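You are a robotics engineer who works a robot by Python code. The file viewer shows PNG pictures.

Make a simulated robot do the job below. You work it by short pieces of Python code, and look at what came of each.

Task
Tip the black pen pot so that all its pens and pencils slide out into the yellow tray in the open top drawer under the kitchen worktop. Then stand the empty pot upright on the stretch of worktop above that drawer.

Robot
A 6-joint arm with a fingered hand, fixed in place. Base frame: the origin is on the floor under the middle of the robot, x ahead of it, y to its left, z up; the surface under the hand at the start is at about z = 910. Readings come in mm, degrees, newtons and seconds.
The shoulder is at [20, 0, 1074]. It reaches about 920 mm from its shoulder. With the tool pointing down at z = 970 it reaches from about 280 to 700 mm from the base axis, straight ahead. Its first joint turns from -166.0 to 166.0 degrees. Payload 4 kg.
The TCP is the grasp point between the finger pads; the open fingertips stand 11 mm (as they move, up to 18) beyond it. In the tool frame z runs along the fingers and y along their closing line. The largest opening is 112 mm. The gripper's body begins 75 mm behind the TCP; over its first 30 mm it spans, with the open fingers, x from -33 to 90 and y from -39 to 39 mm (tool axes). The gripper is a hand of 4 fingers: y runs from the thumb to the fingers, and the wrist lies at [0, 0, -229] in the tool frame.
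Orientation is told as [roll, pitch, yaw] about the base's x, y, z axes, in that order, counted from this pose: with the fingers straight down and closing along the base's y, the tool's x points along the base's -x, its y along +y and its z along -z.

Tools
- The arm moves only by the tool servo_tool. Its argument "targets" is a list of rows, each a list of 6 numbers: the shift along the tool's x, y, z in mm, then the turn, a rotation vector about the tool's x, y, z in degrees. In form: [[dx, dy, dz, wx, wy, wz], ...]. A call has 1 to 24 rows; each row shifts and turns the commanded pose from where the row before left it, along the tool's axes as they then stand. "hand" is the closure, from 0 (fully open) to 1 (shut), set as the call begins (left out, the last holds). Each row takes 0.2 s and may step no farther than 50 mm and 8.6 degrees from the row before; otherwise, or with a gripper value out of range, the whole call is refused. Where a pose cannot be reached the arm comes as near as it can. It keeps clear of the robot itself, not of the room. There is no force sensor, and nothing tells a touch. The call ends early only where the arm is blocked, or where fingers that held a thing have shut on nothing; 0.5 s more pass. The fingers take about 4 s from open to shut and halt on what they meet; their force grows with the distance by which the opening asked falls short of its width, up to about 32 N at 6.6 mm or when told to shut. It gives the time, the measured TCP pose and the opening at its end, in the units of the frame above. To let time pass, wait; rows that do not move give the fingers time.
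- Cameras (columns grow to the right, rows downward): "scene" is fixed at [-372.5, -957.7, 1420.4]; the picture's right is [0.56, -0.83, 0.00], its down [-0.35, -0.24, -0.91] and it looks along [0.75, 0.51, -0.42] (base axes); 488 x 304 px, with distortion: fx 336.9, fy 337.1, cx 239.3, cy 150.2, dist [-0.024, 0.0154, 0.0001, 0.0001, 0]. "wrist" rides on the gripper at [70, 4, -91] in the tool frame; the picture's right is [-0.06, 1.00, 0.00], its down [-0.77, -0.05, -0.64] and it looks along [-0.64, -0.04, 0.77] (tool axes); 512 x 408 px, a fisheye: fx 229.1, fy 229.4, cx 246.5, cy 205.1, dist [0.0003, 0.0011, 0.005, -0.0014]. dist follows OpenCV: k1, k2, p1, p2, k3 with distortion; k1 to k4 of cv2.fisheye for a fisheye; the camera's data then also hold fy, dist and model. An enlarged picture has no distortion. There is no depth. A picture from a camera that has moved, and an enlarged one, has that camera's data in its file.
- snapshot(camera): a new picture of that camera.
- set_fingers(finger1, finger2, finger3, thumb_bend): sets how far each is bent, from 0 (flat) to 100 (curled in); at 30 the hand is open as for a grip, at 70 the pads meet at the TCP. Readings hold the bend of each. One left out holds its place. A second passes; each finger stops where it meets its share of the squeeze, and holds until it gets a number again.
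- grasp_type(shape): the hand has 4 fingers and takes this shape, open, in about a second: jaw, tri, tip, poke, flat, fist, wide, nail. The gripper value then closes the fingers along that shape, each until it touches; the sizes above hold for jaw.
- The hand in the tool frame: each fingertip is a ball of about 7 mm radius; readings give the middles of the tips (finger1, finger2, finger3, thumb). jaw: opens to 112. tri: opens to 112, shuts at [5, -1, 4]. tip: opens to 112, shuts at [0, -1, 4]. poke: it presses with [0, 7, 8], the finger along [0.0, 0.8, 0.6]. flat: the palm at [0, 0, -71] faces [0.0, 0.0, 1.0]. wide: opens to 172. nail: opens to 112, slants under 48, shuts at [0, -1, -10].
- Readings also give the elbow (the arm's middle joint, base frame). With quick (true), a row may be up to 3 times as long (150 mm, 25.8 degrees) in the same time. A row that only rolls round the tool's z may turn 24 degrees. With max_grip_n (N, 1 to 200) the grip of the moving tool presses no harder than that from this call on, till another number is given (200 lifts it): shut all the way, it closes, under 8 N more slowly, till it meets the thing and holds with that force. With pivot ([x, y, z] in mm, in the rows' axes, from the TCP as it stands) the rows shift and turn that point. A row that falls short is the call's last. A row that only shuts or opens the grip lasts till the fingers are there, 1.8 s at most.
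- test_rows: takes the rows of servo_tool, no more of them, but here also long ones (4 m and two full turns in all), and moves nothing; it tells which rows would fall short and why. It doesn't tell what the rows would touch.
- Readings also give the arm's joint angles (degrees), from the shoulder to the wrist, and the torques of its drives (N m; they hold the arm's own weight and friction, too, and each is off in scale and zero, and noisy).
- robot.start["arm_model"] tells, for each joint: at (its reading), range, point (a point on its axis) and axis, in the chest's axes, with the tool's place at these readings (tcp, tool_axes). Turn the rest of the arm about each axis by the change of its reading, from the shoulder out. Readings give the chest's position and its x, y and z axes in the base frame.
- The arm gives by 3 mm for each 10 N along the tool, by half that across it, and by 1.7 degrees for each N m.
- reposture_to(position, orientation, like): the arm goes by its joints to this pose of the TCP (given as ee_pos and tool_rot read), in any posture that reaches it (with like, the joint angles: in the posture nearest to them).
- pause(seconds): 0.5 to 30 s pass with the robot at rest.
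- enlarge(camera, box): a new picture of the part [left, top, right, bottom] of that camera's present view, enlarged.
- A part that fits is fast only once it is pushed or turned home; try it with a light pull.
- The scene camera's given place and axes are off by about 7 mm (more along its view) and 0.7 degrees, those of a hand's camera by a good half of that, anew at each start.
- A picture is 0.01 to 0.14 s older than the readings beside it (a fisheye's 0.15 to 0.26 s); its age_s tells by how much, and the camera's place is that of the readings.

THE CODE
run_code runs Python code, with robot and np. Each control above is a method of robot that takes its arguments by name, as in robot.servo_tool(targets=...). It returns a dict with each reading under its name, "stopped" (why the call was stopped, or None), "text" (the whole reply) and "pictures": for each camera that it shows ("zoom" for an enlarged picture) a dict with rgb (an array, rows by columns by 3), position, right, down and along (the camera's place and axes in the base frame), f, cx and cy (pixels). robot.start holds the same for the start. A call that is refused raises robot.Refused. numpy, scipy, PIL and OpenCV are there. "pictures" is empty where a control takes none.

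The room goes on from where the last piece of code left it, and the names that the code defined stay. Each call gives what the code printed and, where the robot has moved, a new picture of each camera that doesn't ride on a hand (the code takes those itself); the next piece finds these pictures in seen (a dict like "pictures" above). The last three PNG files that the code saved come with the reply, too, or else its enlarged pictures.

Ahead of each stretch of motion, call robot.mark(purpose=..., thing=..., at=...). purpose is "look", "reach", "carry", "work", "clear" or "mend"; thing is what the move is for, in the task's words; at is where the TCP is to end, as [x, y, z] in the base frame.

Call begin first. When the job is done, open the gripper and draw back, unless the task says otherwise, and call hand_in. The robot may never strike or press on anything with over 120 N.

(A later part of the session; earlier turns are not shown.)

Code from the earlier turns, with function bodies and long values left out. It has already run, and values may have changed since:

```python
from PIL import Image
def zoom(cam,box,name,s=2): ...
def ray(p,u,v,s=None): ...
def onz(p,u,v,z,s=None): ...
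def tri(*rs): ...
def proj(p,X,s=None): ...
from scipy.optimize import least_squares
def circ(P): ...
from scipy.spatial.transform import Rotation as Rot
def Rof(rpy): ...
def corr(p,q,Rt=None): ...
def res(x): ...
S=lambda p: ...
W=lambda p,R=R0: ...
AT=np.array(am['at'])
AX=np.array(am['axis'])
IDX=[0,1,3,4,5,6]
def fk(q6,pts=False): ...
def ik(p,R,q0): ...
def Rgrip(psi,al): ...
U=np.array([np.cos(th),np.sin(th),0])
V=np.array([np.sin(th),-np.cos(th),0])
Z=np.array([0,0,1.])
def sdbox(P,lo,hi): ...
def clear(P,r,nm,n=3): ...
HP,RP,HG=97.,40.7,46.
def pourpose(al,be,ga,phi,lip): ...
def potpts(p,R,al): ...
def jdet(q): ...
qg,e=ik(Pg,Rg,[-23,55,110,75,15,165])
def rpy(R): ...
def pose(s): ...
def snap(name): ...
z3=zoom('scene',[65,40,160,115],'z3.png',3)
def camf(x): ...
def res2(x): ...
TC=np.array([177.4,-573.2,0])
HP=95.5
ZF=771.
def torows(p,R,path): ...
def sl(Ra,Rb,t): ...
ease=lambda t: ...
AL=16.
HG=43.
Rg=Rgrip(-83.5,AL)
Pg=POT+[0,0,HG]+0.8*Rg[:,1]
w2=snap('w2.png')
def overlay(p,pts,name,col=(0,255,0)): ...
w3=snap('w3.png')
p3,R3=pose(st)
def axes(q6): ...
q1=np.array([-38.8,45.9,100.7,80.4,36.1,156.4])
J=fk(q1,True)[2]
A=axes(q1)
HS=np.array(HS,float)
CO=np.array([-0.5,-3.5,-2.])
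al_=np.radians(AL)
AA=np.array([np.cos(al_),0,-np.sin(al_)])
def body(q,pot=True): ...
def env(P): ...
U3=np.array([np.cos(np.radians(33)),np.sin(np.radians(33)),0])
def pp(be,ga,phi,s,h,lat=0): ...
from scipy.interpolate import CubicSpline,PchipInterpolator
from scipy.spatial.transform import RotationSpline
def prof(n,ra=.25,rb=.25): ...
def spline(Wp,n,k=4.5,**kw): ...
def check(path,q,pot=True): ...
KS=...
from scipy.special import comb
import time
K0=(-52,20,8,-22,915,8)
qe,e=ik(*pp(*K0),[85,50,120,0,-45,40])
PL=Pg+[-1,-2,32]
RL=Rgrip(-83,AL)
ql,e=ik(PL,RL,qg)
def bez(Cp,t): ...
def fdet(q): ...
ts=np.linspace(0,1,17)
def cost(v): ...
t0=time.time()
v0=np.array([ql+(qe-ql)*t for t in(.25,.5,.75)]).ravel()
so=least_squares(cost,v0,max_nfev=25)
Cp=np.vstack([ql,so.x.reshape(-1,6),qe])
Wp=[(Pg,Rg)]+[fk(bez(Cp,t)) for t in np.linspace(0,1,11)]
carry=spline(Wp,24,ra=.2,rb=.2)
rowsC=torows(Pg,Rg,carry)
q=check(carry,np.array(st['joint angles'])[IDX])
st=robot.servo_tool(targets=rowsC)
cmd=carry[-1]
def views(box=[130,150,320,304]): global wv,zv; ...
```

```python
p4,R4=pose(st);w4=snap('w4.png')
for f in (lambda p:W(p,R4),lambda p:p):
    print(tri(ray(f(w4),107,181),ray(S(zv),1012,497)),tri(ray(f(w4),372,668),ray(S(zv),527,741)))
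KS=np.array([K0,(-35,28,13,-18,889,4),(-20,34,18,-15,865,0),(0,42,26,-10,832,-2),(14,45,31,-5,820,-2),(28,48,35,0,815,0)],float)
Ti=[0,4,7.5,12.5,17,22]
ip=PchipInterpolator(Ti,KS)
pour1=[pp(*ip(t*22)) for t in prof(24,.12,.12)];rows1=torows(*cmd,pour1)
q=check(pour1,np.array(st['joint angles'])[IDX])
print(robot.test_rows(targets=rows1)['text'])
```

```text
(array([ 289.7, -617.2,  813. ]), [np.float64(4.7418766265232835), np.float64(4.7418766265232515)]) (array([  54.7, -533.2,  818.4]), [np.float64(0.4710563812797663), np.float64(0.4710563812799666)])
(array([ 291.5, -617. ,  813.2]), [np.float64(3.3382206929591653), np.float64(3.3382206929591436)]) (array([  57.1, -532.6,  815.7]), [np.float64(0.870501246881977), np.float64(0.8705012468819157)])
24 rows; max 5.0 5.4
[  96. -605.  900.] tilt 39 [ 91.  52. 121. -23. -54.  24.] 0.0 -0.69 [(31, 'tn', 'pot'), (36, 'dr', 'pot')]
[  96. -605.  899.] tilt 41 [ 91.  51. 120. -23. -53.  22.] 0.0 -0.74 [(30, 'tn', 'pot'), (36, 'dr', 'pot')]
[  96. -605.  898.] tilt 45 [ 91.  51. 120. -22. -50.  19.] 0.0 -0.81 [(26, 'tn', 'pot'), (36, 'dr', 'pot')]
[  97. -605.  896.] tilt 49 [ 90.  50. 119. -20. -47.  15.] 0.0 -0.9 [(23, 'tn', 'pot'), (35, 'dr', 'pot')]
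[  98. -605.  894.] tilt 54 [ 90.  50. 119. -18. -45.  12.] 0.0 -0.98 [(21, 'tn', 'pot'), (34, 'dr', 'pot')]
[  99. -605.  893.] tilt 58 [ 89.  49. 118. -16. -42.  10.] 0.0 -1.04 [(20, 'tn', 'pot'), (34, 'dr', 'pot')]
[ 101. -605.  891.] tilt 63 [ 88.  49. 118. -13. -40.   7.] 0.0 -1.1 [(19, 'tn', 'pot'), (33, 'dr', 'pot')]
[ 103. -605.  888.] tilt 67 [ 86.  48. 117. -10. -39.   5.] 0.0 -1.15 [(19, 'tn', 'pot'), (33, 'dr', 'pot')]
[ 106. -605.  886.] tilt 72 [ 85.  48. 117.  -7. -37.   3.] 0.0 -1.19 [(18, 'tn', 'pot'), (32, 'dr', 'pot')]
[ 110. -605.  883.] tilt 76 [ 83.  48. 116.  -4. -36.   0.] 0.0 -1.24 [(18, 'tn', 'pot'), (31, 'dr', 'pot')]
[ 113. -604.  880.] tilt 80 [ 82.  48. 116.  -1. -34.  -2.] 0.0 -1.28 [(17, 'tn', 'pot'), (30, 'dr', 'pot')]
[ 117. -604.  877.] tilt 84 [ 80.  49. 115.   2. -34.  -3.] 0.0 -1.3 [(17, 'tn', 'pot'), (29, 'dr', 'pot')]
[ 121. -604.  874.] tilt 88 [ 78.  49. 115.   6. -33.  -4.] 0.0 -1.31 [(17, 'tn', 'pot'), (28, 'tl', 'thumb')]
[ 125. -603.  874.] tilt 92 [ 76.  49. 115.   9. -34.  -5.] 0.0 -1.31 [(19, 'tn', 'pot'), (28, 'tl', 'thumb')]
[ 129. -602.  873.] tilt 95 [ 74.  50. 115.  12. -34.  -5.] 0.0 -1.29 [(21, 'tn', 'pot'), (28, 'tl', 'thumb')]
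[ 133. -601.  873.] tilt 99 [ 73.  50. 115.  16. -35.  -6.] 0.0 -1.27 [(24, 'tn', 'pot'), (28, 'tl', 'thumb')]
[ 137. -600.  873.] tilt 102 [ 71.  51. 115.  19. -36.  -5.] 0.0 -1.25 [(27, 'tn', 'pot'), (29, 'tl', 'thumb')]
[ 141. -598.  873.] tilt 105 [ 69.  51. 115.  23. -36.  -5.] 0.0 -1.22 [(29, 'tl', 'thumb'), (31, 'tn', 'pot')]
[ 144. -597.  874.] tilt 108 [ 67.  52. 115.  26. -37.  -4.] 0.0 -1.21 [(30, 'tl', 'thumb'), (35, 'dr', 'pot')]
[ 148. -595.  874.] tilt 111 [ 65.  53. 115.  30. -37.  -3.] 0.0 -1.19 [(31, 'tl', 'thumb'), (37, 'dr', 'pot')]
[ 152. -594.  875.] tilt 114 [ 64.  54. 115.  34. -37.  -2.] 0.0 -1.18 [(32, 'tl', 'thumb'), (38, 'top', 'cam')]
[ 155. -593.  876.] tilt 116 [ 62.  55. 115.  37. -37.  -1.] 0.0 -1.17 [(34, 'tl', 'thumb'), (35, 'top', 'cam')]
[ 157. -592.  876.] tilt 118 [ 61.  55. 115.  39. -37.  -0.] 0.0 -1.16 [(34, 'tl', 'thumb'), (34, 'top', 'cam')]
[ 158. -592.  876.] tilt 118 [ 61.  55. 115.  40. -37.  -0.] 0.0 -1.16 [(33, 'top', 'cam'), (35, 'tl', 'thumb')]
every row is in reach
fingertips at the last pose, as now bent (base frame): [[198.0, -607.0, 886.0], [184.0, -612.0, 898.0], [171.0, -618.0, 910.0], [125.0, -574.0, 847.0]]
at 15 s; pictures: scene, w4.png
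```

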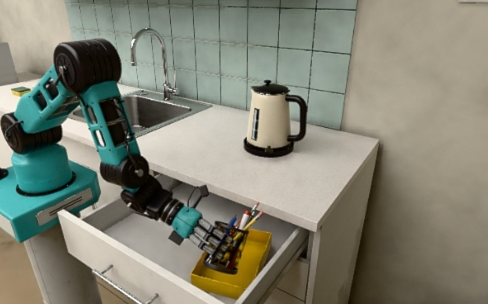

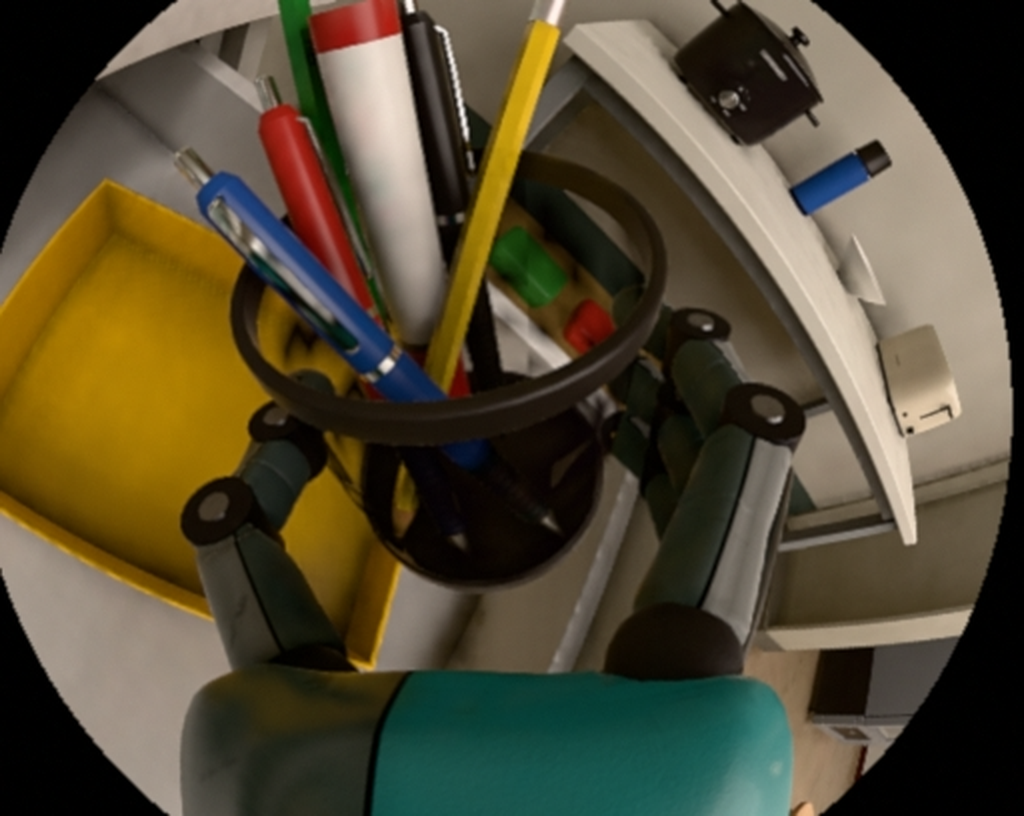

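```python
robot.mark(purpose='work',thing='black pen pot: tip its pens and pencils into the yellow tray',at=pour1[-1][0].tolist())
st=robot.servo_tool(targets=rows1);print(st['text']);cmd=pour1[-1];print(cmd[0],rpy(cmd[1]))
views([140,150,320,304])
```

```text
t: 20.6
ee_pos: [158.7, -591.3, 875.8]
tool_rot: [49.6, -39.1, -158.8]
finger_gap: 66.4
shape: jaw
bend: [47.0, 47.0, 47.0, 44.0]
fingertips: [[18.8, 39.8, 4.2], [-1.0, 39.1, 4.3], [-19.1, 39.9, 3.6], [-0.1, -46.9, 2.9]]
joint angles: [61.0, 55.5, 0.0, 115.1, 39.8, -37.5, 0.1]
joint torques: [0.09, -24.15, -1.2, -1.41, 1.21, -0.78, 0.13]
elbow: [186.5, -297.0, 1266.4]
joints allow a turn about the tool's z of: [170.0, -170.0]
chest position: [-1.4, 0.6, 1075.1]
chest axes: [[1.0, 0.0, 0.0], [0.0, 1.0, 0.0001], [0.0, -0.0001, 1.0]]
[ 157.6 -591.9  876.3] [  49.7  -39.2 -158.8]
z.png {'position': array([-372.5, -957.7, 1420.4]), 'right': array([ 0.6, -0.8,  0. ]), 'down': array([-0.3, -0.2, -0.9]), 'along': array([ 0.8,  0.5, -0.4]), 'f': 670.8, 'cx': 262.6, 'cy': 0.2, 'age_s': 0.102, 's': 3} (308, 488, 3)
at 21 s; pictures: scene, w.png, z.png
```

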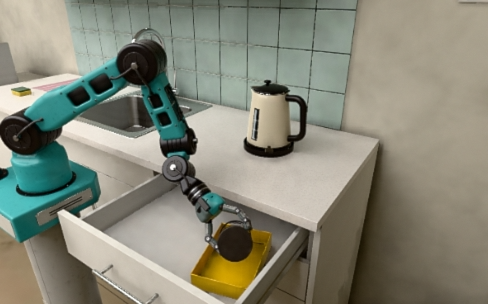

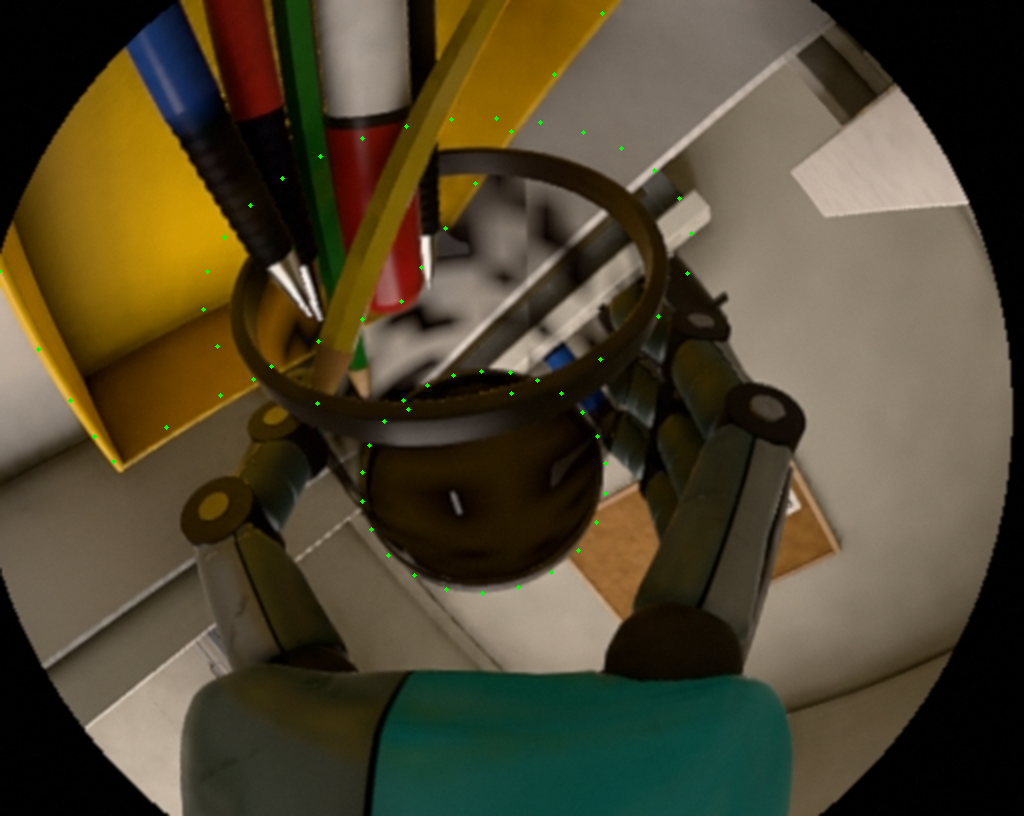

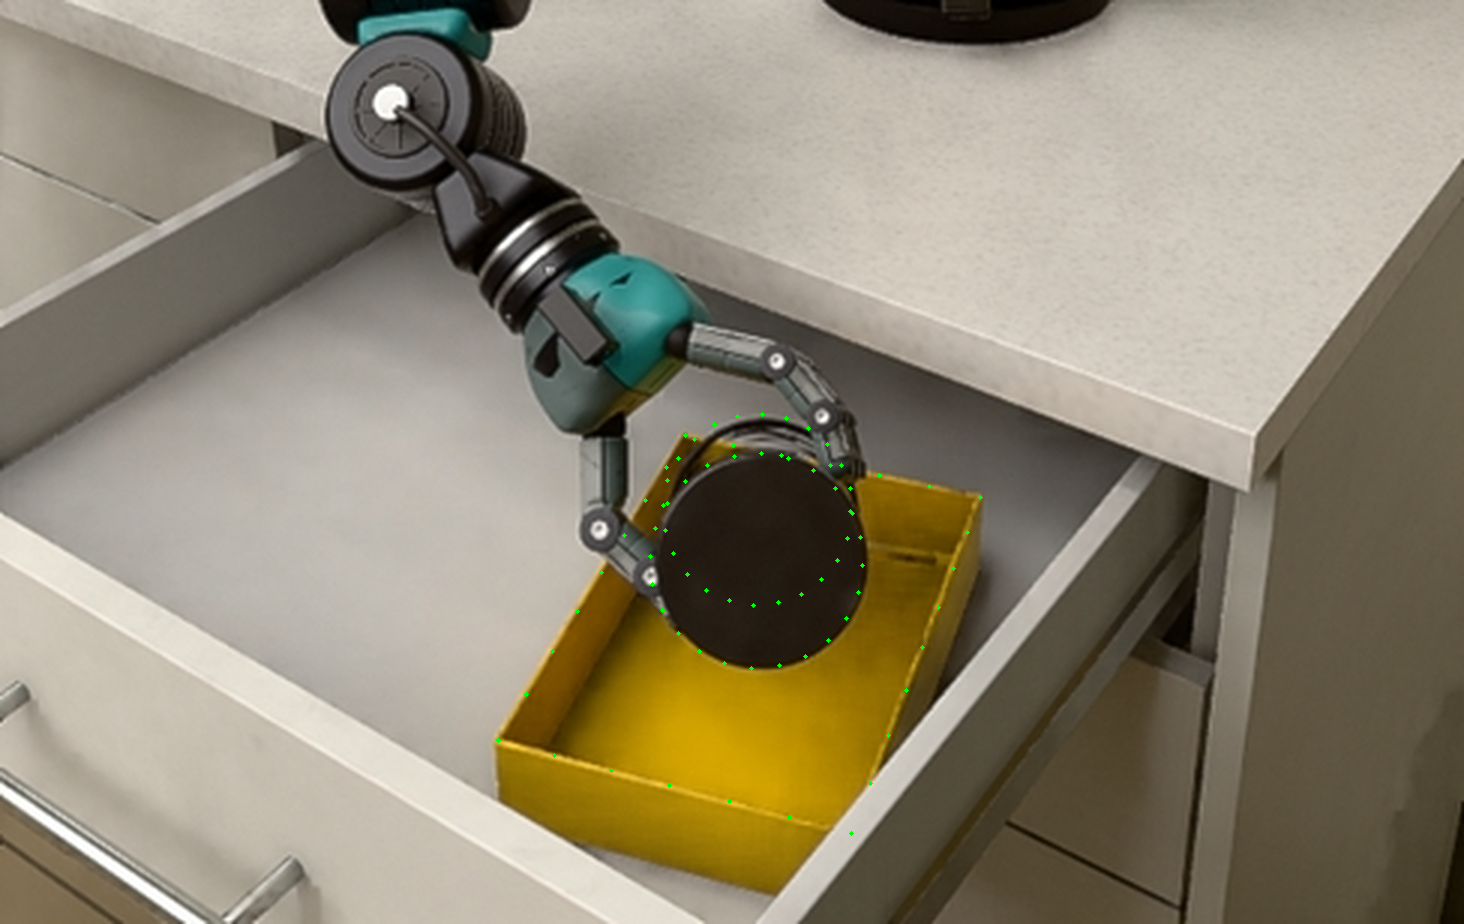

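```python
za=zoom('wrist',[60,0,260,120],'za.png')
zb=zoom('wrist',[0,0,512,408],'zb.png')
zc=zoom('scene',[200,212,280,270],'zc.png',3)
```

```text
za.png {'position': array([ 221.5, -496.5,  879.9]), 'right': array([ 0.6, -0.4,  0.6]), 'down': array([-0.5,  0.4,  0.8]), 'along': array([-0.6, -0.8, -0. ]), 'f': 230.0, 'cx': 493.0, 'cy': 493.0, 'age_s': 0.177, 's': 2} (512, 512, 3)
zb.png {'position': array([ 221.5, -496.5,  879.9]), 'right': array([ 0.6, -0.4,  0.6]), 'down': array([-0.5,  0.4,  0.8]), 'along': array([-0.6, -0.8, -0. ]), 'f': 119.4, 'cx': 255.8, 'cy': 255.8, 'age_s': 0.177, 's': 2} (512, 512, 3)
zc.png {'position': array([-372.5, -957.7, 1420.4]), 'right': array([ 0.6, -0.8,  0. ]), 'down': array([-0.3, -0.2, -0.9]), 'along': array([ 0.8,  0.5, -0.4]), 'f': 1780.9, 'cx': 240.2, 'cy': -326.7, 'age_s': 0.102, 's': 3} (308, 488, 3)
at 21 s; pictures: za.png, zb.png, zc.png
```

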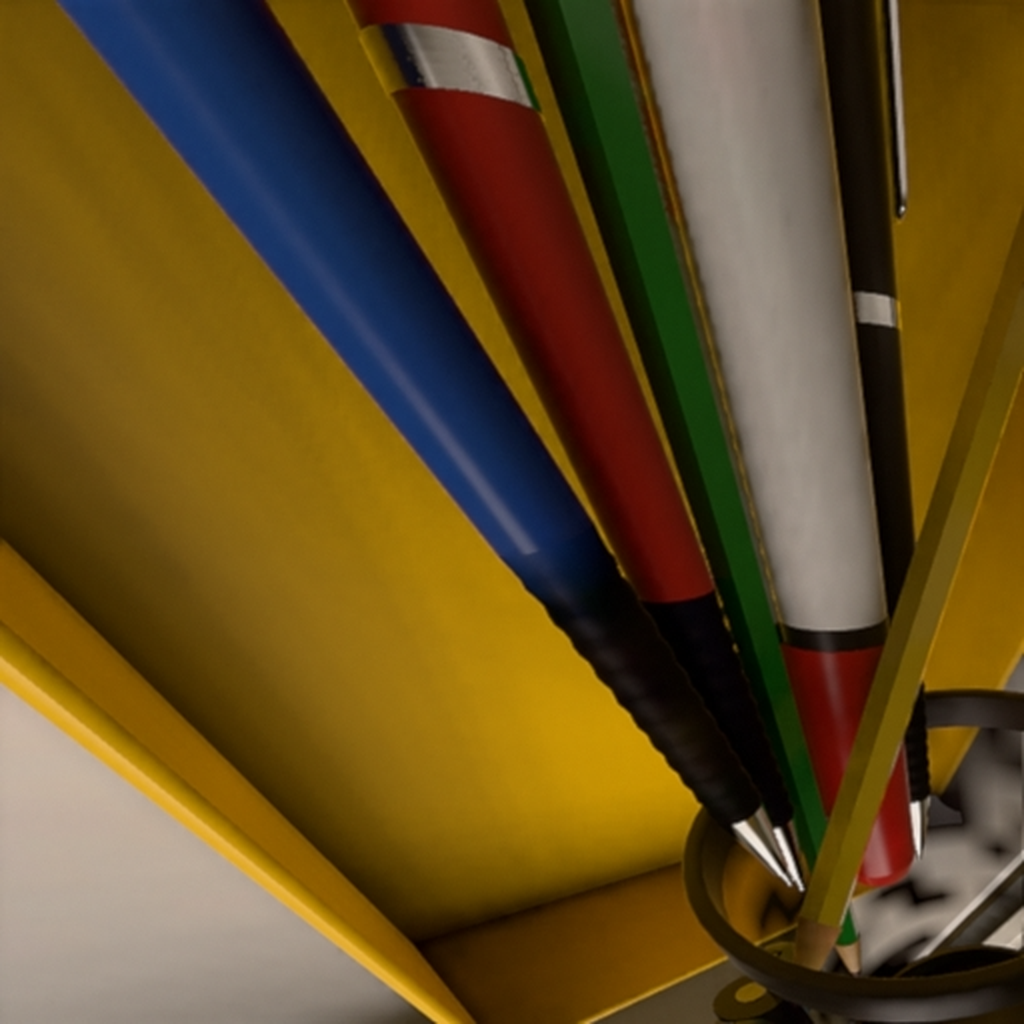

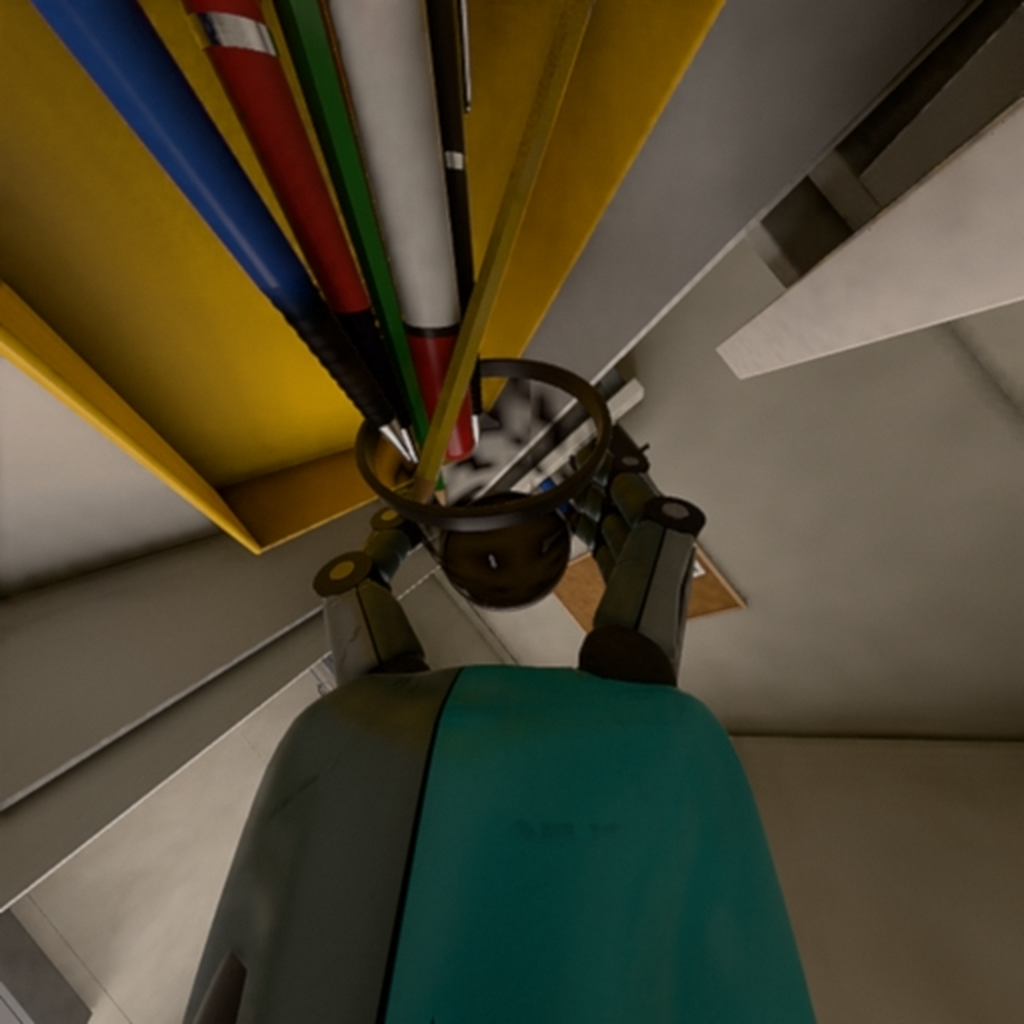

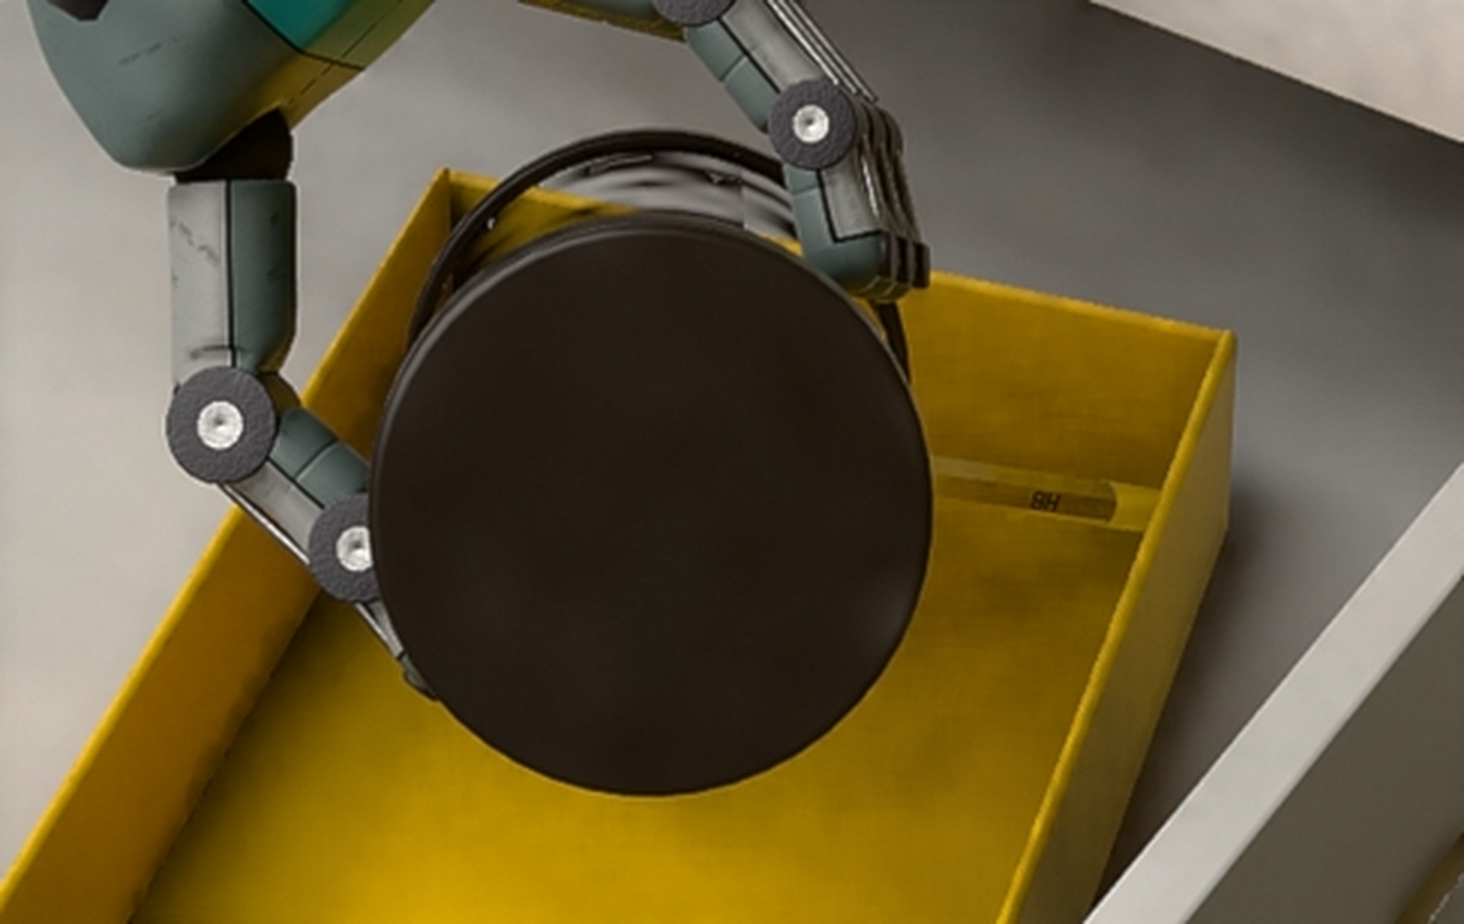

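```python
p5,R5=pose(st)
def plane(p,a,b):
    o,d1=ray(p,*a);_,d2=ray(p,*b);return o,np.cross(d1,d2)
def onpl(r,pl): o,d=r;return o+d*((pl[0]-o)@pl[1])/(d@pl[1])
tl=lambda X:np.array([(X-TC)@U,(X-TC)@V,X[2]])
plw=plane(W(zb,R5),(424,490),(578,5));pls=plane(S(zc),(940,478),(1140,507))
print(tl(onpl(ray(S(zc),1115,503),plw)),tl(onpl(ray(W(zb,R5),424,490),pls)))
KS=np.array([(28,48,35,0,815,0),(36,50,37,-10,815,0),(43,52,39,-40,818,-3),(48,53,41,-68,824,-6),(50,54,42,-80,834,-8)],float)
ip=PchipInterpolator([0,3.5,8,12.5,15],KS)
pour2=[pp(*ip(t*15)) for t in prof(18,.15,.15)];rows2=torows(*cmd,pour2)
q=check(pour2,np.array(st['joint angles'])[IDX])
print(robot.test_rows(targets=rows2)['text'])
```

```text
[ 85.9  57.3 786. ] [ -8.2 -25.5 859. ]
18 rows; max 5.6 2.3
[ 158. -592.  877.] tilt 118 [ 61.  55. 115.  40. -37.  -0.] 0.0 -1.16 [(33, 'top', 'cam'), (35, 'tl', 'thumb')]
[ 158. -592.  877.] tilt 120 [ 60.  56. 115.  42. -38.   0.] 0.0 -1.16 [(33, 'top', 'cam'), (36, 'tl', 'thumb')]
[ 159. -592.  878.] tilt 122 [ 59.  57. 115.  45. -38.   1.] 0.0 -1.15 [(33, 'top', 'cam'), (37, 'tl', 'thumb')]
[ 158. -592.  879.] tilt 124 [ 59.  58. 115.  47. -38.   1.] 0.0 -1.14 [(34, 'tl', 'cam'), (35, 'top', 'cam')]
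[ 157. -593.  879.] tilt 126 [ 58.  58. 115.  49. -38.   2.] 0.0 -1.13 [(31, 'tl', 'cam'), (37, 'top', 'cam')]
[ 154. -594.  880.] tilt 128 [ 58.  59. 114.  51. -38.   2.] 0.0 -1.12 [(29, 'tl', 'cam'), (41, 'top', 'cam')]
[ 150. -596.  881.] tilt 129 [ 58.  60. 114.  53. -39.   2.] 0.0 -1.11 [(27, 'tl', 'cam'), (41, 'tr', 'pot')]
[ 145. -598.  882.] tilt 131 [ 59.  60. 114.  54. -39.   1.] 0.0 -1.09 [(26, 'tl', 'cam'), (40, 'tr', 'pot')]
[ 140. -601.  883.] tilt 132 [ 59.  61. 114.  55. -40.   1.] 0.0 -1.07 [(25, 'tl', 'cam'), (39, 'tr', 'pot')]
[ 135. -603.  885.] tilt 134 [ 59.  61. 114.  56. -41.   1.] 0.0 -1.05 [(23, 'tl', 'cam'), (39, 'tr', 'pot')]
[ 131. -605.  886.] tilt 135 [ 60.  61. 114.  57. -42.   1.] 0.0 -1.03 [(22, 'tl', 'cam'), (38, 'tr', 'pot')]
[ 127. -607.  887.] tilt 136 [ 60.  62. 114.  58. -43.   1.] 0.0 -1.01 [(22, 'tl', 'cam'), (38, 'tn', 'pot')]
[ 122. -609.  889.] tilt 137 [ 61.  62. 114.  59. -44.   0.] 0.0 -0.98 [(21, 'tl', 'cam'), (35, 'tn', 'pot')]
[ 118. -610.  890.] tilt 138 [ 61.  62. 114.  60. -45.   0.] 0.0 -0.96 [(22, 'tl', 'cam'), (32, 'tn', 'pot')]
[ 115. -612.  893.] tilt 139 [ 62.  62. 114.  60. -45.  -0.] 0.0 -0.95 [(23, 'tl', 'cam'), (30, 'tn', 'pot')]
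[ 112. -613.  897.] tilt 139 [ 62.  62. 114.  61. -45.  -1.] 0.0 -0.94 [(26, 'tl', 'cam'), (29, 'tn', 'pot')]
[ 110. -613.  900.] tilt 140 [ 62.  62. 114.  61. -46.  -1.] 0.0 -0.93 [(28, 'tl', 'cam'), (29, 'tn', 'pot')]
[ 109. -614.  901.] tilt 140 [ 62.  62. 114.  61. -46.  -1.] 0.0 -0.93 [(28, 'tl', 'cam'), (29, 'tn', 'pot')]
every row is in reach
fingertips at the last pose, as now bent (base frame): [[151.0, -625.0, 898.0], [142.0, -629.0, 915.0], [135.0, -632.0, 932.0], [67.0, -602.0, 882.0]]
at 21 s; pictures: scene
```

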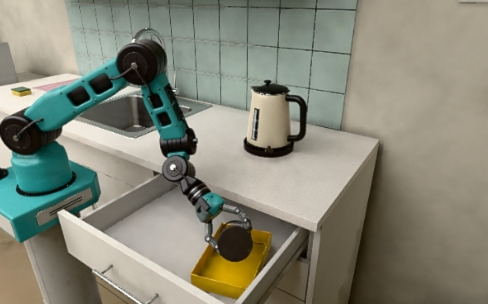

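```python
robot.mark(purpose='work',thing='black pen pot: tip its pens and pencils into the yellow tray',at=pour2[-1][0].tolist())
st=robot.servo_tool(targets=rows2);print(st['text']);cmd=pour2[-1];print(cmd[0],rpy(cmd[1]))
views([170,195,300,304])
zb=zoom('wrist',[0,0,512,408],'zb.png')
```

```text
t: 24.5
ee_pos: [109.3, -612.5, 900.6]
tool_rot: [53.2, -61.4, -158.4]
finger_gap: 66.4
shape: jaw
bend: [47.0, 47.0, 47.0, 44.0]
fingertips: [[18.8, 39.8, 4.2], [-1.0, 39.1, 4.3], [-19.1, 39.9, 3.6], [-0.1, -46.9, 2.9]]
joint angles: [62.2, 61.8, 0.0, 114.3, 61.2, -45.8, -0.6]
joint torques: [-0.15, -25.43, -1.18, -0.66, 1.37, -0.6, 0.1]
elbow: [185.6, -318.6, 1226.3]
joints allow a turn about the tool's z of: [170.0, -170.0]
chest position: [-1.4, 0.7, 1075.1]
chest axes: [[1.0, 0.0, 0.0], [0.0, 1.0, 0.0], [0.0, 0.0, 1.0]]
[ 109.1 -613.6  900.7] [  52.6  -61.6 -157.9]
z.png {'position': array([-372.5, -957.7, 1420.4]), 'right': array([ 0.6, -0.8,  0. ]), 'down': array([-0.3, -0.2, -0.9]), 'along': array([ 0.8,  0.5, -0.4]), 'f': 946.9, 'cx': 256.1, 'cy': -126.0, 'age_s': 0.126, 's': 3} (308, 488, 3)
zb.png {'position': array([ 161.6, -515.7,  865.8]), 'right': array([ 0.8, -0.3,  0.4]), 'down': array([-0.3,  0.5,  0.8]), 'along': array([-0.5, -0.8,  0.3]), 'f': 119.4, 'cx': 255.8, 'cy': 255.8, 'age_s': 0.201, 's': 2} (512, 512, 3)
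at 25 s; pictures: scene, w.png, z.png, zb.png
```

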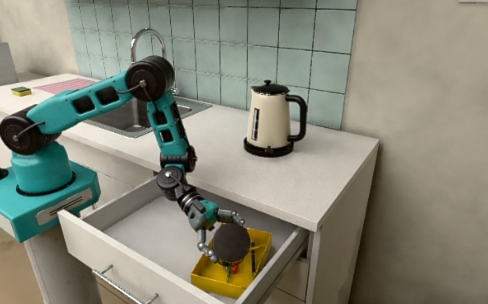

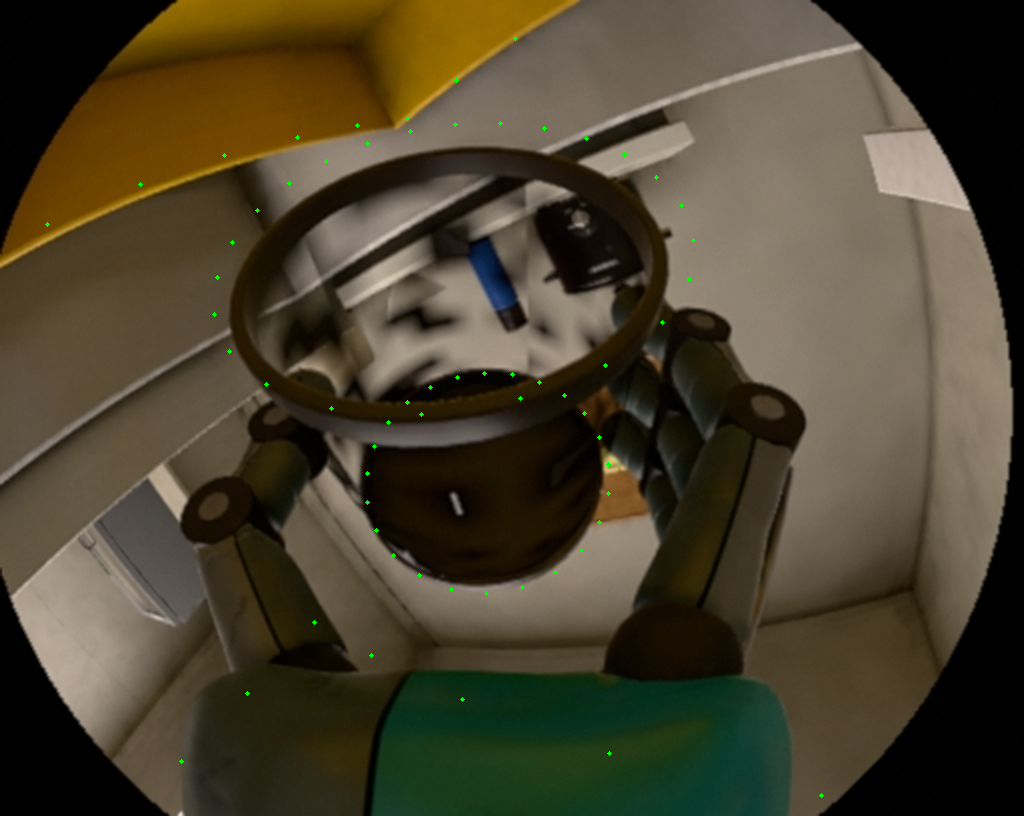

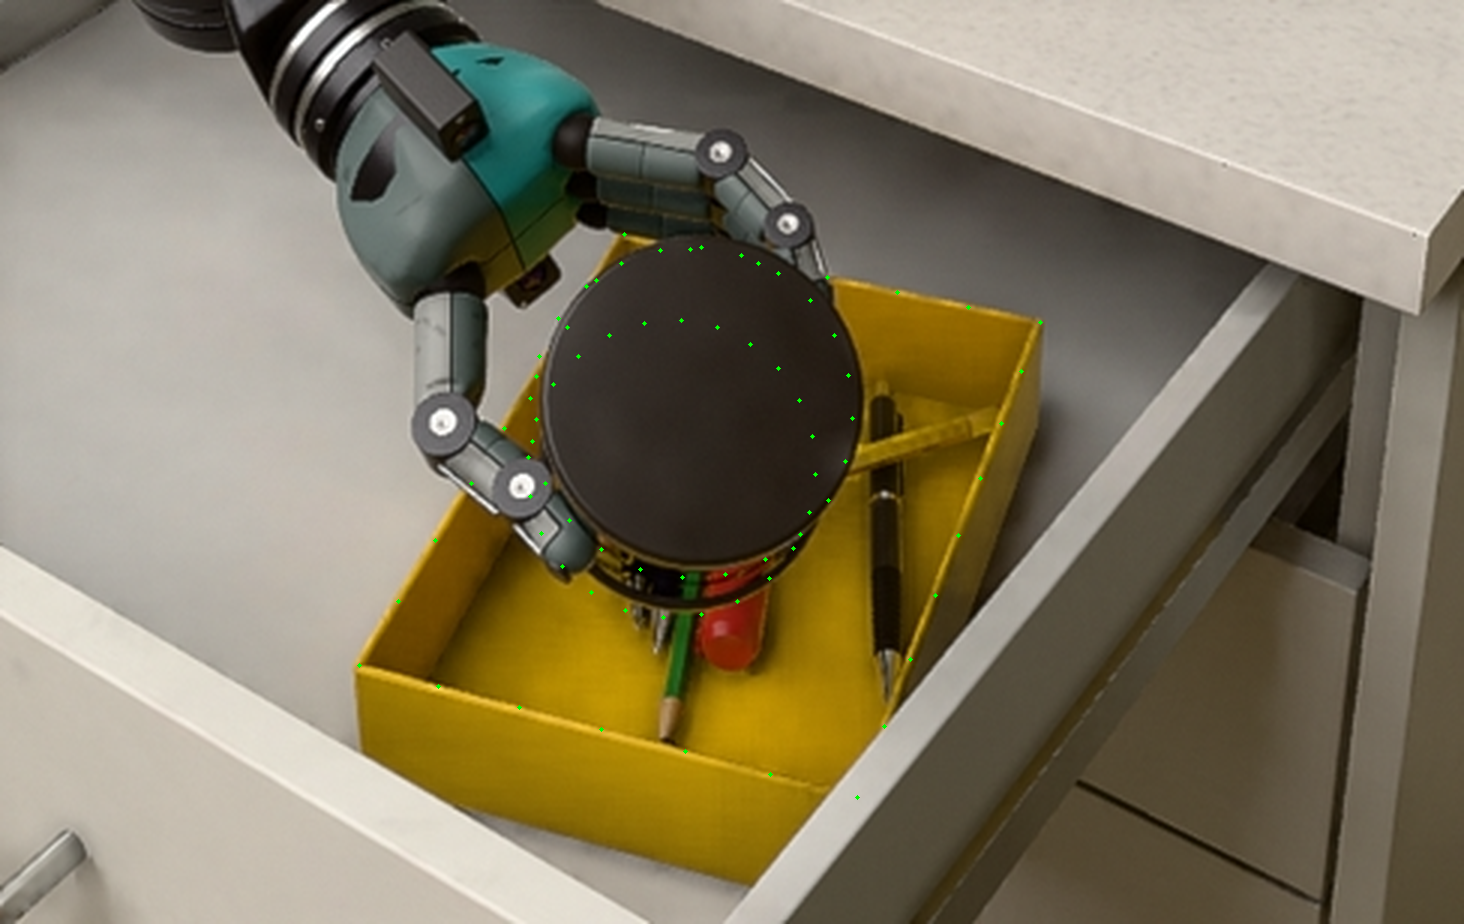

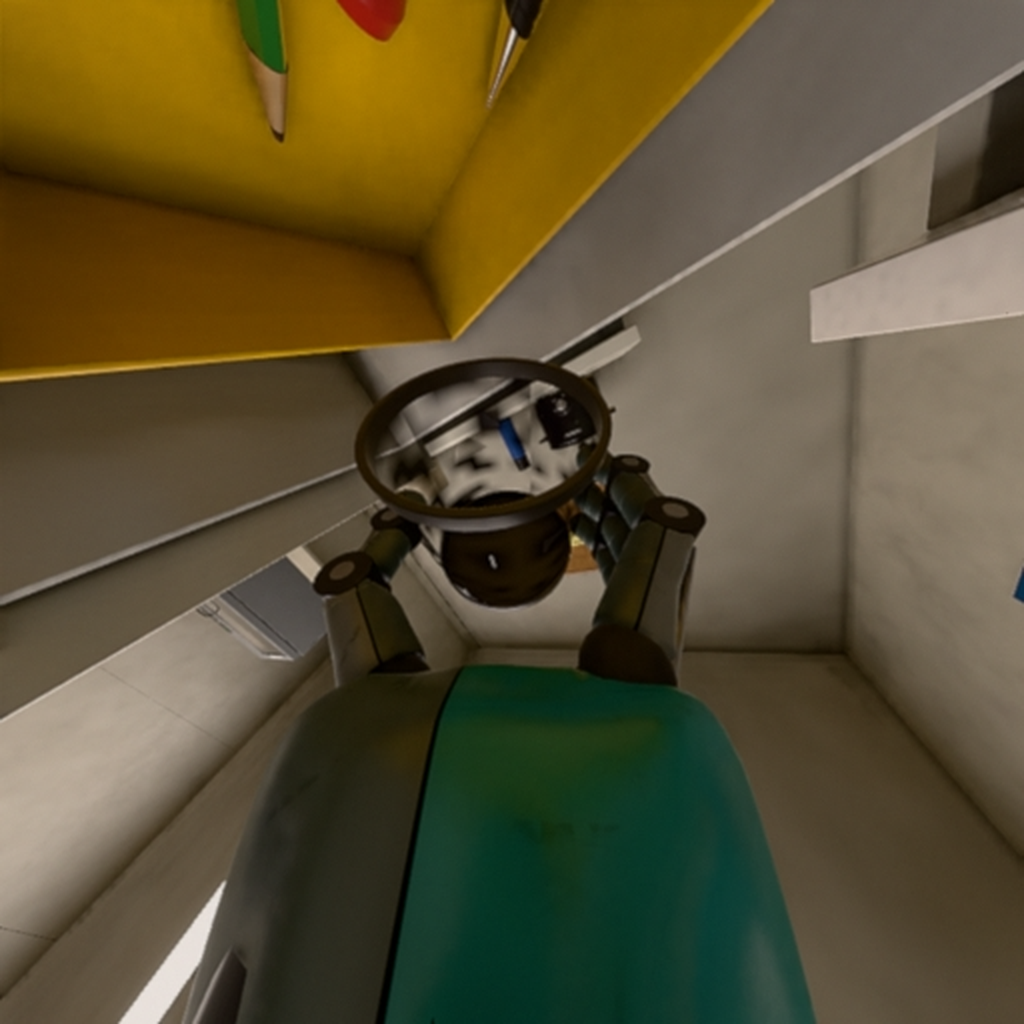

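```python
w6=wv;p6,R6=pose(st)
for nme,w in(('a.png',w2),('b.png',w6)):
    im=(255*(w['rgb'][50:306,100:356]/255.)**0.55).astype(np.uint8)
    Image.fromarray(im).resize((1024,1024),Image.LANCZOS).save(nme)
```

```text
at 25 s; pictures: a.png, b.png
```

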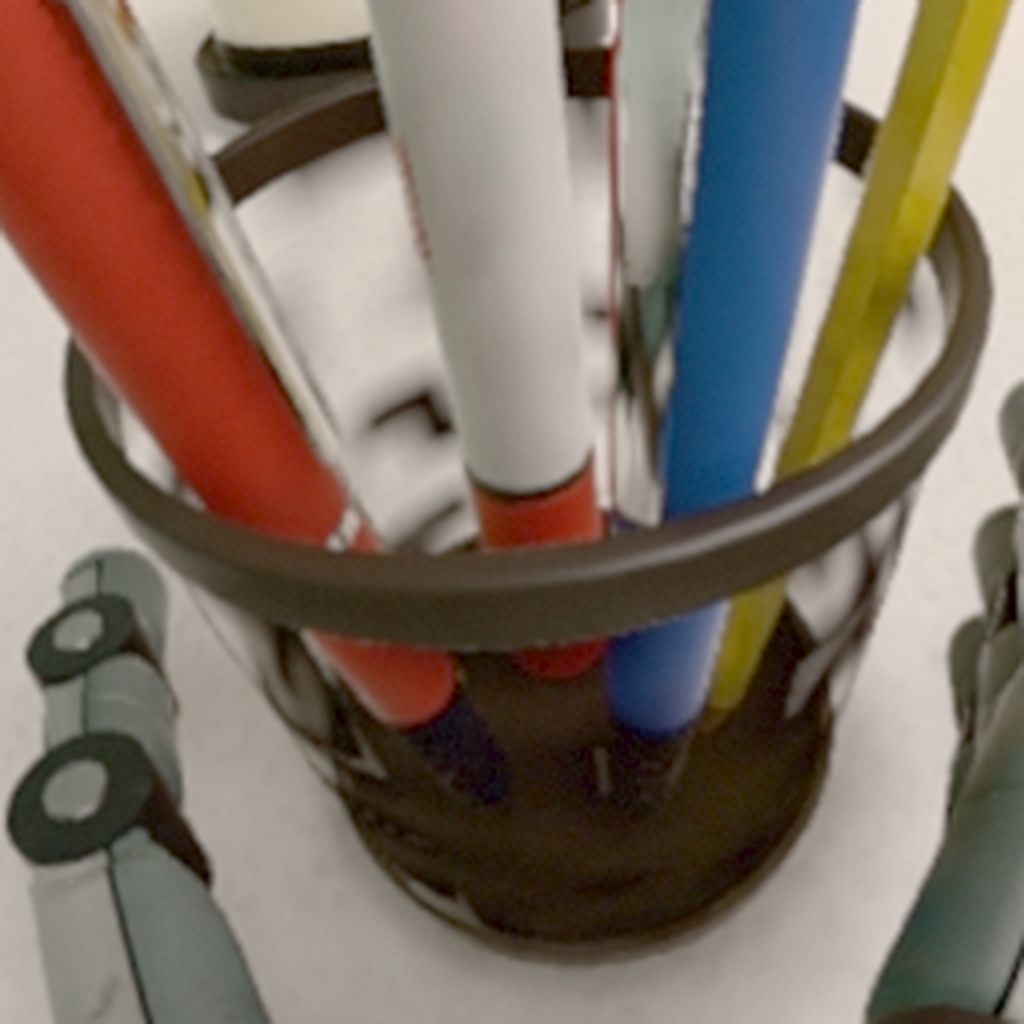

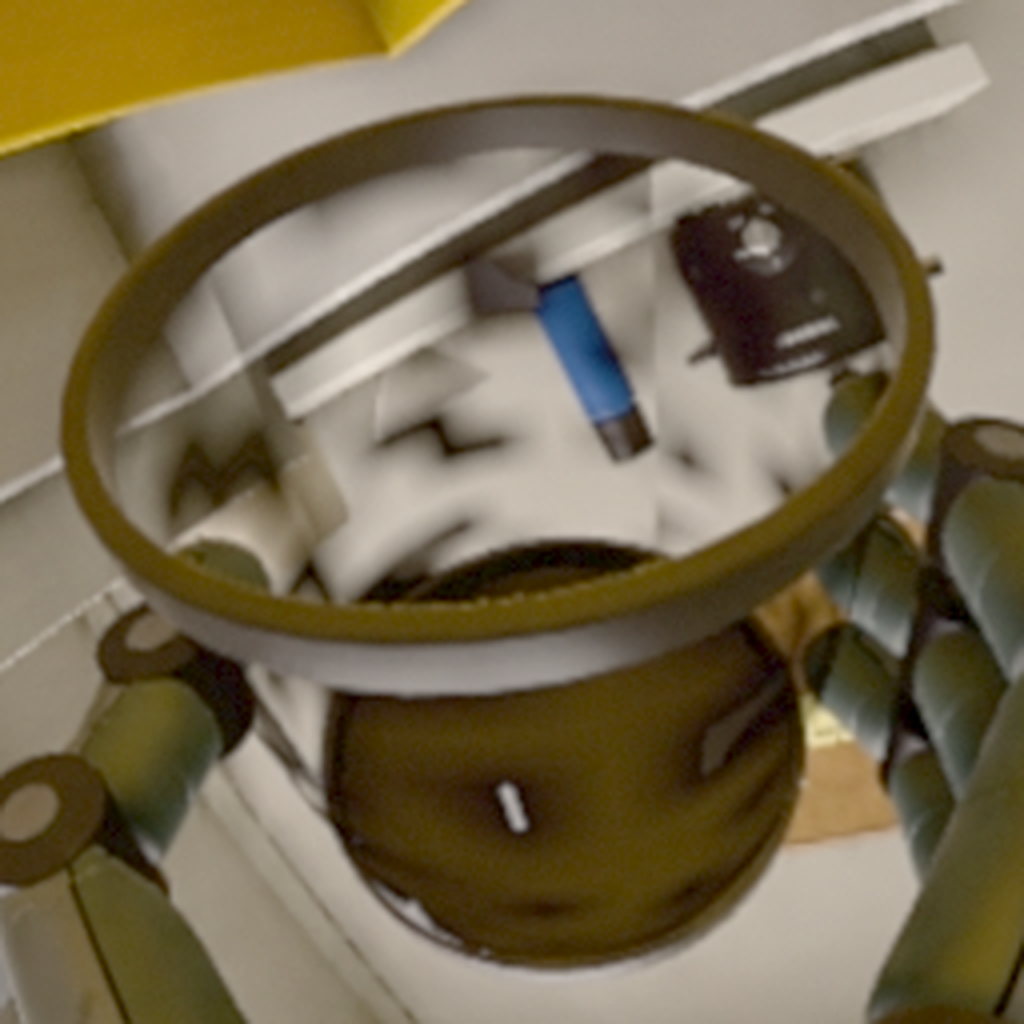

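```python
def fitpot(w,p,R,sets,extra=None,geom=None):
    rs=[[(lambda o,d:(R.T@(o-p),R.T@d))(*ray(W(w,R),u+400,v+200,4)) for u,v in s] for s in sets]
    def f(z):
        a=Rot.from_rotvec(np.radians([0,z[3],z[4]])).apply(AA);r=[]
        g=z[5:] if geom is None else geom
        for s,(h,rad) in zip(rs,((g[0],RP),(g[0],g[1]),(g[2],RP),(0,g[3]))):
            c=z[:3]+a*(h-HG)
            r+=[np.linalg.norm(onpl(x_,(c,a))-c)-rad for x_ in s]
        if geom is None: r+=[(g[0]-HP)*.5,(g[3]-RP)*.5,z[3]*.3,z[4]*.3]
        return r
    s=least_squares(f,[0,0,0,0,0]+([HP,38,88,RP] if geom is None else []));print(s.x,np.abs(s.fun).max());return s.x
A_=[[(65,385),(215,155),(300,105),(372,72),(845,98),(952,185),(993,290)],[(200,508),(300,545),(450,553),(600,538),(760,492),(880,425)],[(240,603),(350,637),(480,651),(620,635),(760,588),(860,530)],[(380,870),(470,938),(590,966),(700,937),(790,853)]]
B_=[[(62,425),(130,268),(250,178),(400,115),(560,94),(690,107),(820,158),(935,330)],[(170,557),(300,602),(500,595),(690,556),(800,493),(860,435)],[(220,655),(310,685),(430,697),(570,684),(700,638),(810,575)],[(370,875),(450,944),(560,970),(680,942),(770,866)]]
fa=fitpot(w2,np.array([490.9,-109.4,955.2]),Rof([-0.4,74.2,96.2]),A_)
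fa2=fitpot(w2,np.array([490.9,-109.4,955.2]),Rof([-0.4,74.2,96.2]),A_,geom=fa[5:])
fb=fitpot(w6,p6,R6,B_,geom=fa[5:])
print('shift',fb[:3]-fa2[:3],'along',(fb[:3]-fa2[:3])@AA,'turn',fb[3:]-fa2[3:])
```

```text
[-1.8  0.4  2.4  0.8 -0.1 95.6 37.7 90.3 41.6] 1.0695395429173402
[-1.8  0.4  2.4  0.8 -0.1] 1.064803925983206
[-7.2 -5.4  4.5  0.7 -0.3] 1.1504601411807442
shift [-5.4 -5.8  2.1] along -5.736760140210174 turn [-0.2 -0.3]
at 25 s; pictures: none, as the robot has not moved
```

```python
CO=np.array([-5.4,-6.5,2.1])
PLACE=np.array([372,-520,912.])
Rp=Rgrip(-57,AL);Pp=PLACE+[0,0,HG]-Rp@CO
qc=np.array(st['joint angles'])[IDX];qc,_=ik(*cmd,qc)
Ph=Pp+[0,0,12]
qh,e=ik(Ph,Rp,[55,50,120,0,-55,90]);print(Pp,qh,e,jdet(qh),clear(*body(qh)))
for back,up,a_ in((0,0,16),(40,15,17),(80,45,22),(110,110,30)):
    qq,e=ik(Pp-back*Rp[:,2]+up*Z,Rgrip(-57,a_),qh);print(qq,round(e,1),jdet(qq))
qa,_=ik(cmd[0]+[0,0,110],cmd[1],qc);qb,_=ik(Ph+[-10,0,105],Rp,qh)
qa[3:]=qa[3:]*.8+qh[3:]*.2
Cp=np.array([qc,qa,(qa+qb)/2+[10,-8,4,-15,0,20],qb,qh])
Wp=[fk(bez(Cp,t)) for t in np.linspace(0,1,15)]
back=spline(Wp,24,ra=.17,rb=.22);rowsB=torows(*cmd,back)
q=check(back,qc)
print(robot.test_rows(targets=rowsB)['text'])
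```

```text
[ 366.3 -523.1  960.8] [ 55.8  45.2 121.6   2.3 -60.8  92.4] 2.72304984114559e-13 -0.51 [(12, 'top', 'pot'), (59, 'ket', 'thumb'), (124, 'tf', 'pot')]
[ 55.8  47.  121.3   2.5 -62.3  92.6] 0.0 -0.48
[ 55.5  40.6 129.5   3.1 -63.1  93.2] 0.0 -0.36
[ 55.6  29.2 135.4   2.1 -52.6  92.2] 0.0 -0.49
[ 55.8  12.9 133.    1.2 -25.8  91.1] 0.0 -0.85
24 rows; max 24.2 8.5
[ 110. -614.  903.] tilt 139 [ 62.  61. 114.  60. -46.  -1.] 0.0 -0.93 [(30, 'tn', 'pot'), (32, 'tl', 'cam')]
[ 113. -615.  910.] tilt 137 [ 62.  60. 115.  58. -45.  -0.] 0.0 -0.94 [(38, 'tn', 'pot'), (41, 'tl', 'cam')]
[ 117. -616.  920.] tilt 134 [ 63.  57. 115.  55. -45.   1.] 0.0 -0.95 [(50, 'dr', 'pot'), (51, 'tn', 'pot')]
[ 124. -616.  932.] tilt 128 [ 63.  55. 116.  52. -45.   4.] 0.0 -0.96 [(57, 'dr', 'pot'), (66, 'tr', 'pot')]
[ 131. -616.  945.] tilt 121 [ 63.  52. 117.  47. -45.   8.] 0.0 -0.96 [(58, 'top', 'cam'), (66, 'dr', 'pot')]
[ 139. -614.  955.] tilt 113 [ 64.  49. 117.  43. -45.  13.] 0.0 -0.96 [(56, 'top', 'cam'), (76, 'dr', 'pot')]
[ 148. -613.  965.] tilt 105 [ 64.  47. 118.  39. -44.  17.] 0.0 -0.96 [(62, 'top', 'cam'), (88, 'dr', 'pot')]
[ 158. -610.  975.] tilt 97 [ 64.  45. 119.  36. -44.  22.] 0.0 -0.95 [(73, 'top', 'cam'), (95, 'dr', 'pot')]
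[ 169. -607.  984.] tilt 89 [ 64.  43. 119.  32. -45.  27.] 0.0 -0.95 [(68, 'top', 'pot'), (99, 'dr', 'pot')]
[ 180. -604.  993.] tilt 81 [ 65.  41. 120.  29. -45.  32.] 0.0 -0.94 [(63, 'top', 'pot'), (104, 'dr', 'pot')]
[ 192. -600. 1001.] tilt 73 [ 65.  40. 120.  25. -45.  38.] 0.0 -0.93 [(66, 'top', 'pot'), (109, 'dr', 'pot')]
[ 205. -595. 1009.] tilt 65 [ 65.  39. 120.  22. -45.  43.] 0.0 -0.91 [(67, 'top', 'thumb'), (116, 'dr', 'pot')]
[ 219. -590. 1017.] tilt 57 [ 64.  37. 121.  19. -45.  49.] 0.0 -0.9 [(62, 'top', 'thumb'), (123, 'dr', 'pot')]
[ 234. -585. 1024.] tilt 49 [ 64.  36. 121.  16. -46.  54.] 0.0 -0.88 [(65, 'top', 'thumb'), (131, 'dr', 'pot')]
[ 249. -578. 1030.] tilt 41 [ 64.  35. 122.  13. -46.  60.] 0.0 -0.87 [(57, 'top', 'pot'), (140, 'dr', 'pot')]
[ 266. -571. 1035.] tilt 33 [ 63.  35. 122.  10. -47.  65.] 0.0 -0.85 [(57, 'top', 'pot'), (149, 'dr', 'pot')]
[ 285. -563. 1038.] tilt 25 [ 62.  35. 122.   7. -48.  71.] 0.0 -0.82 [(62, 'top', 'pot'), (148, 'ket', 'thumb')]
[ 304. -555. 1038.] tilt 17 [ 61.  35. 122.   5. -49.  77.] 0.0 -0.79 [(66, 'top', 'pot'), (126, 'ket', 'thumb')]
[ 326. -545. 1034.] tilt 10 [ 60.  36. 122.   3. -51.  83.] 0.0 -0.75 [(66, 'top', 'pot'), (103, 'ket', 'thumb')]
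[ 345. -536. 1022.] tilt 4 [ 58.  38. 122.   2. -53.  87.] 0.0 -0.7 [(58, 'top', 'pot'), (82, 'ket', 'thumb')]
[ 358. -529. 1005.] tilt 1 [ 57.  41. 122.   2. -56.  90.] 0.0 -0.63 [(43, 'top', 'pot'), (68, 'ket', 'thumb')]
[ 364. -525.  988.] tilt 0 [ 56.  43. 122.   2. -59.  92.] 0.0 -0.57 [(27, 'top', 'pot'), (62, 'ket', 'thumb')]
[ 366. -524.  977.] tilt 0 [ 56.  45. 122.   2. -60.  92.] 0.0 -0.53 [(16, 'top', 'pot'), (59, 'ket', 'thumb')]
[ 366. -523.  973.] tilt 0 [ 56.  45. 122.   2. -61.  92.] 0.0 -0.51 [(12, 'top', 'pot'), (59, 'ket', 'thumb')]
every row is in reach
fingertips at the last pose, as now bent (base frame): [[339.0, -551.0, 990.0], [336.0, -547.0, 972.0], [332.0, -543.0, 953.0], [407.0, -499.0, 972.0]]
at 25 s; pictures: scene
```

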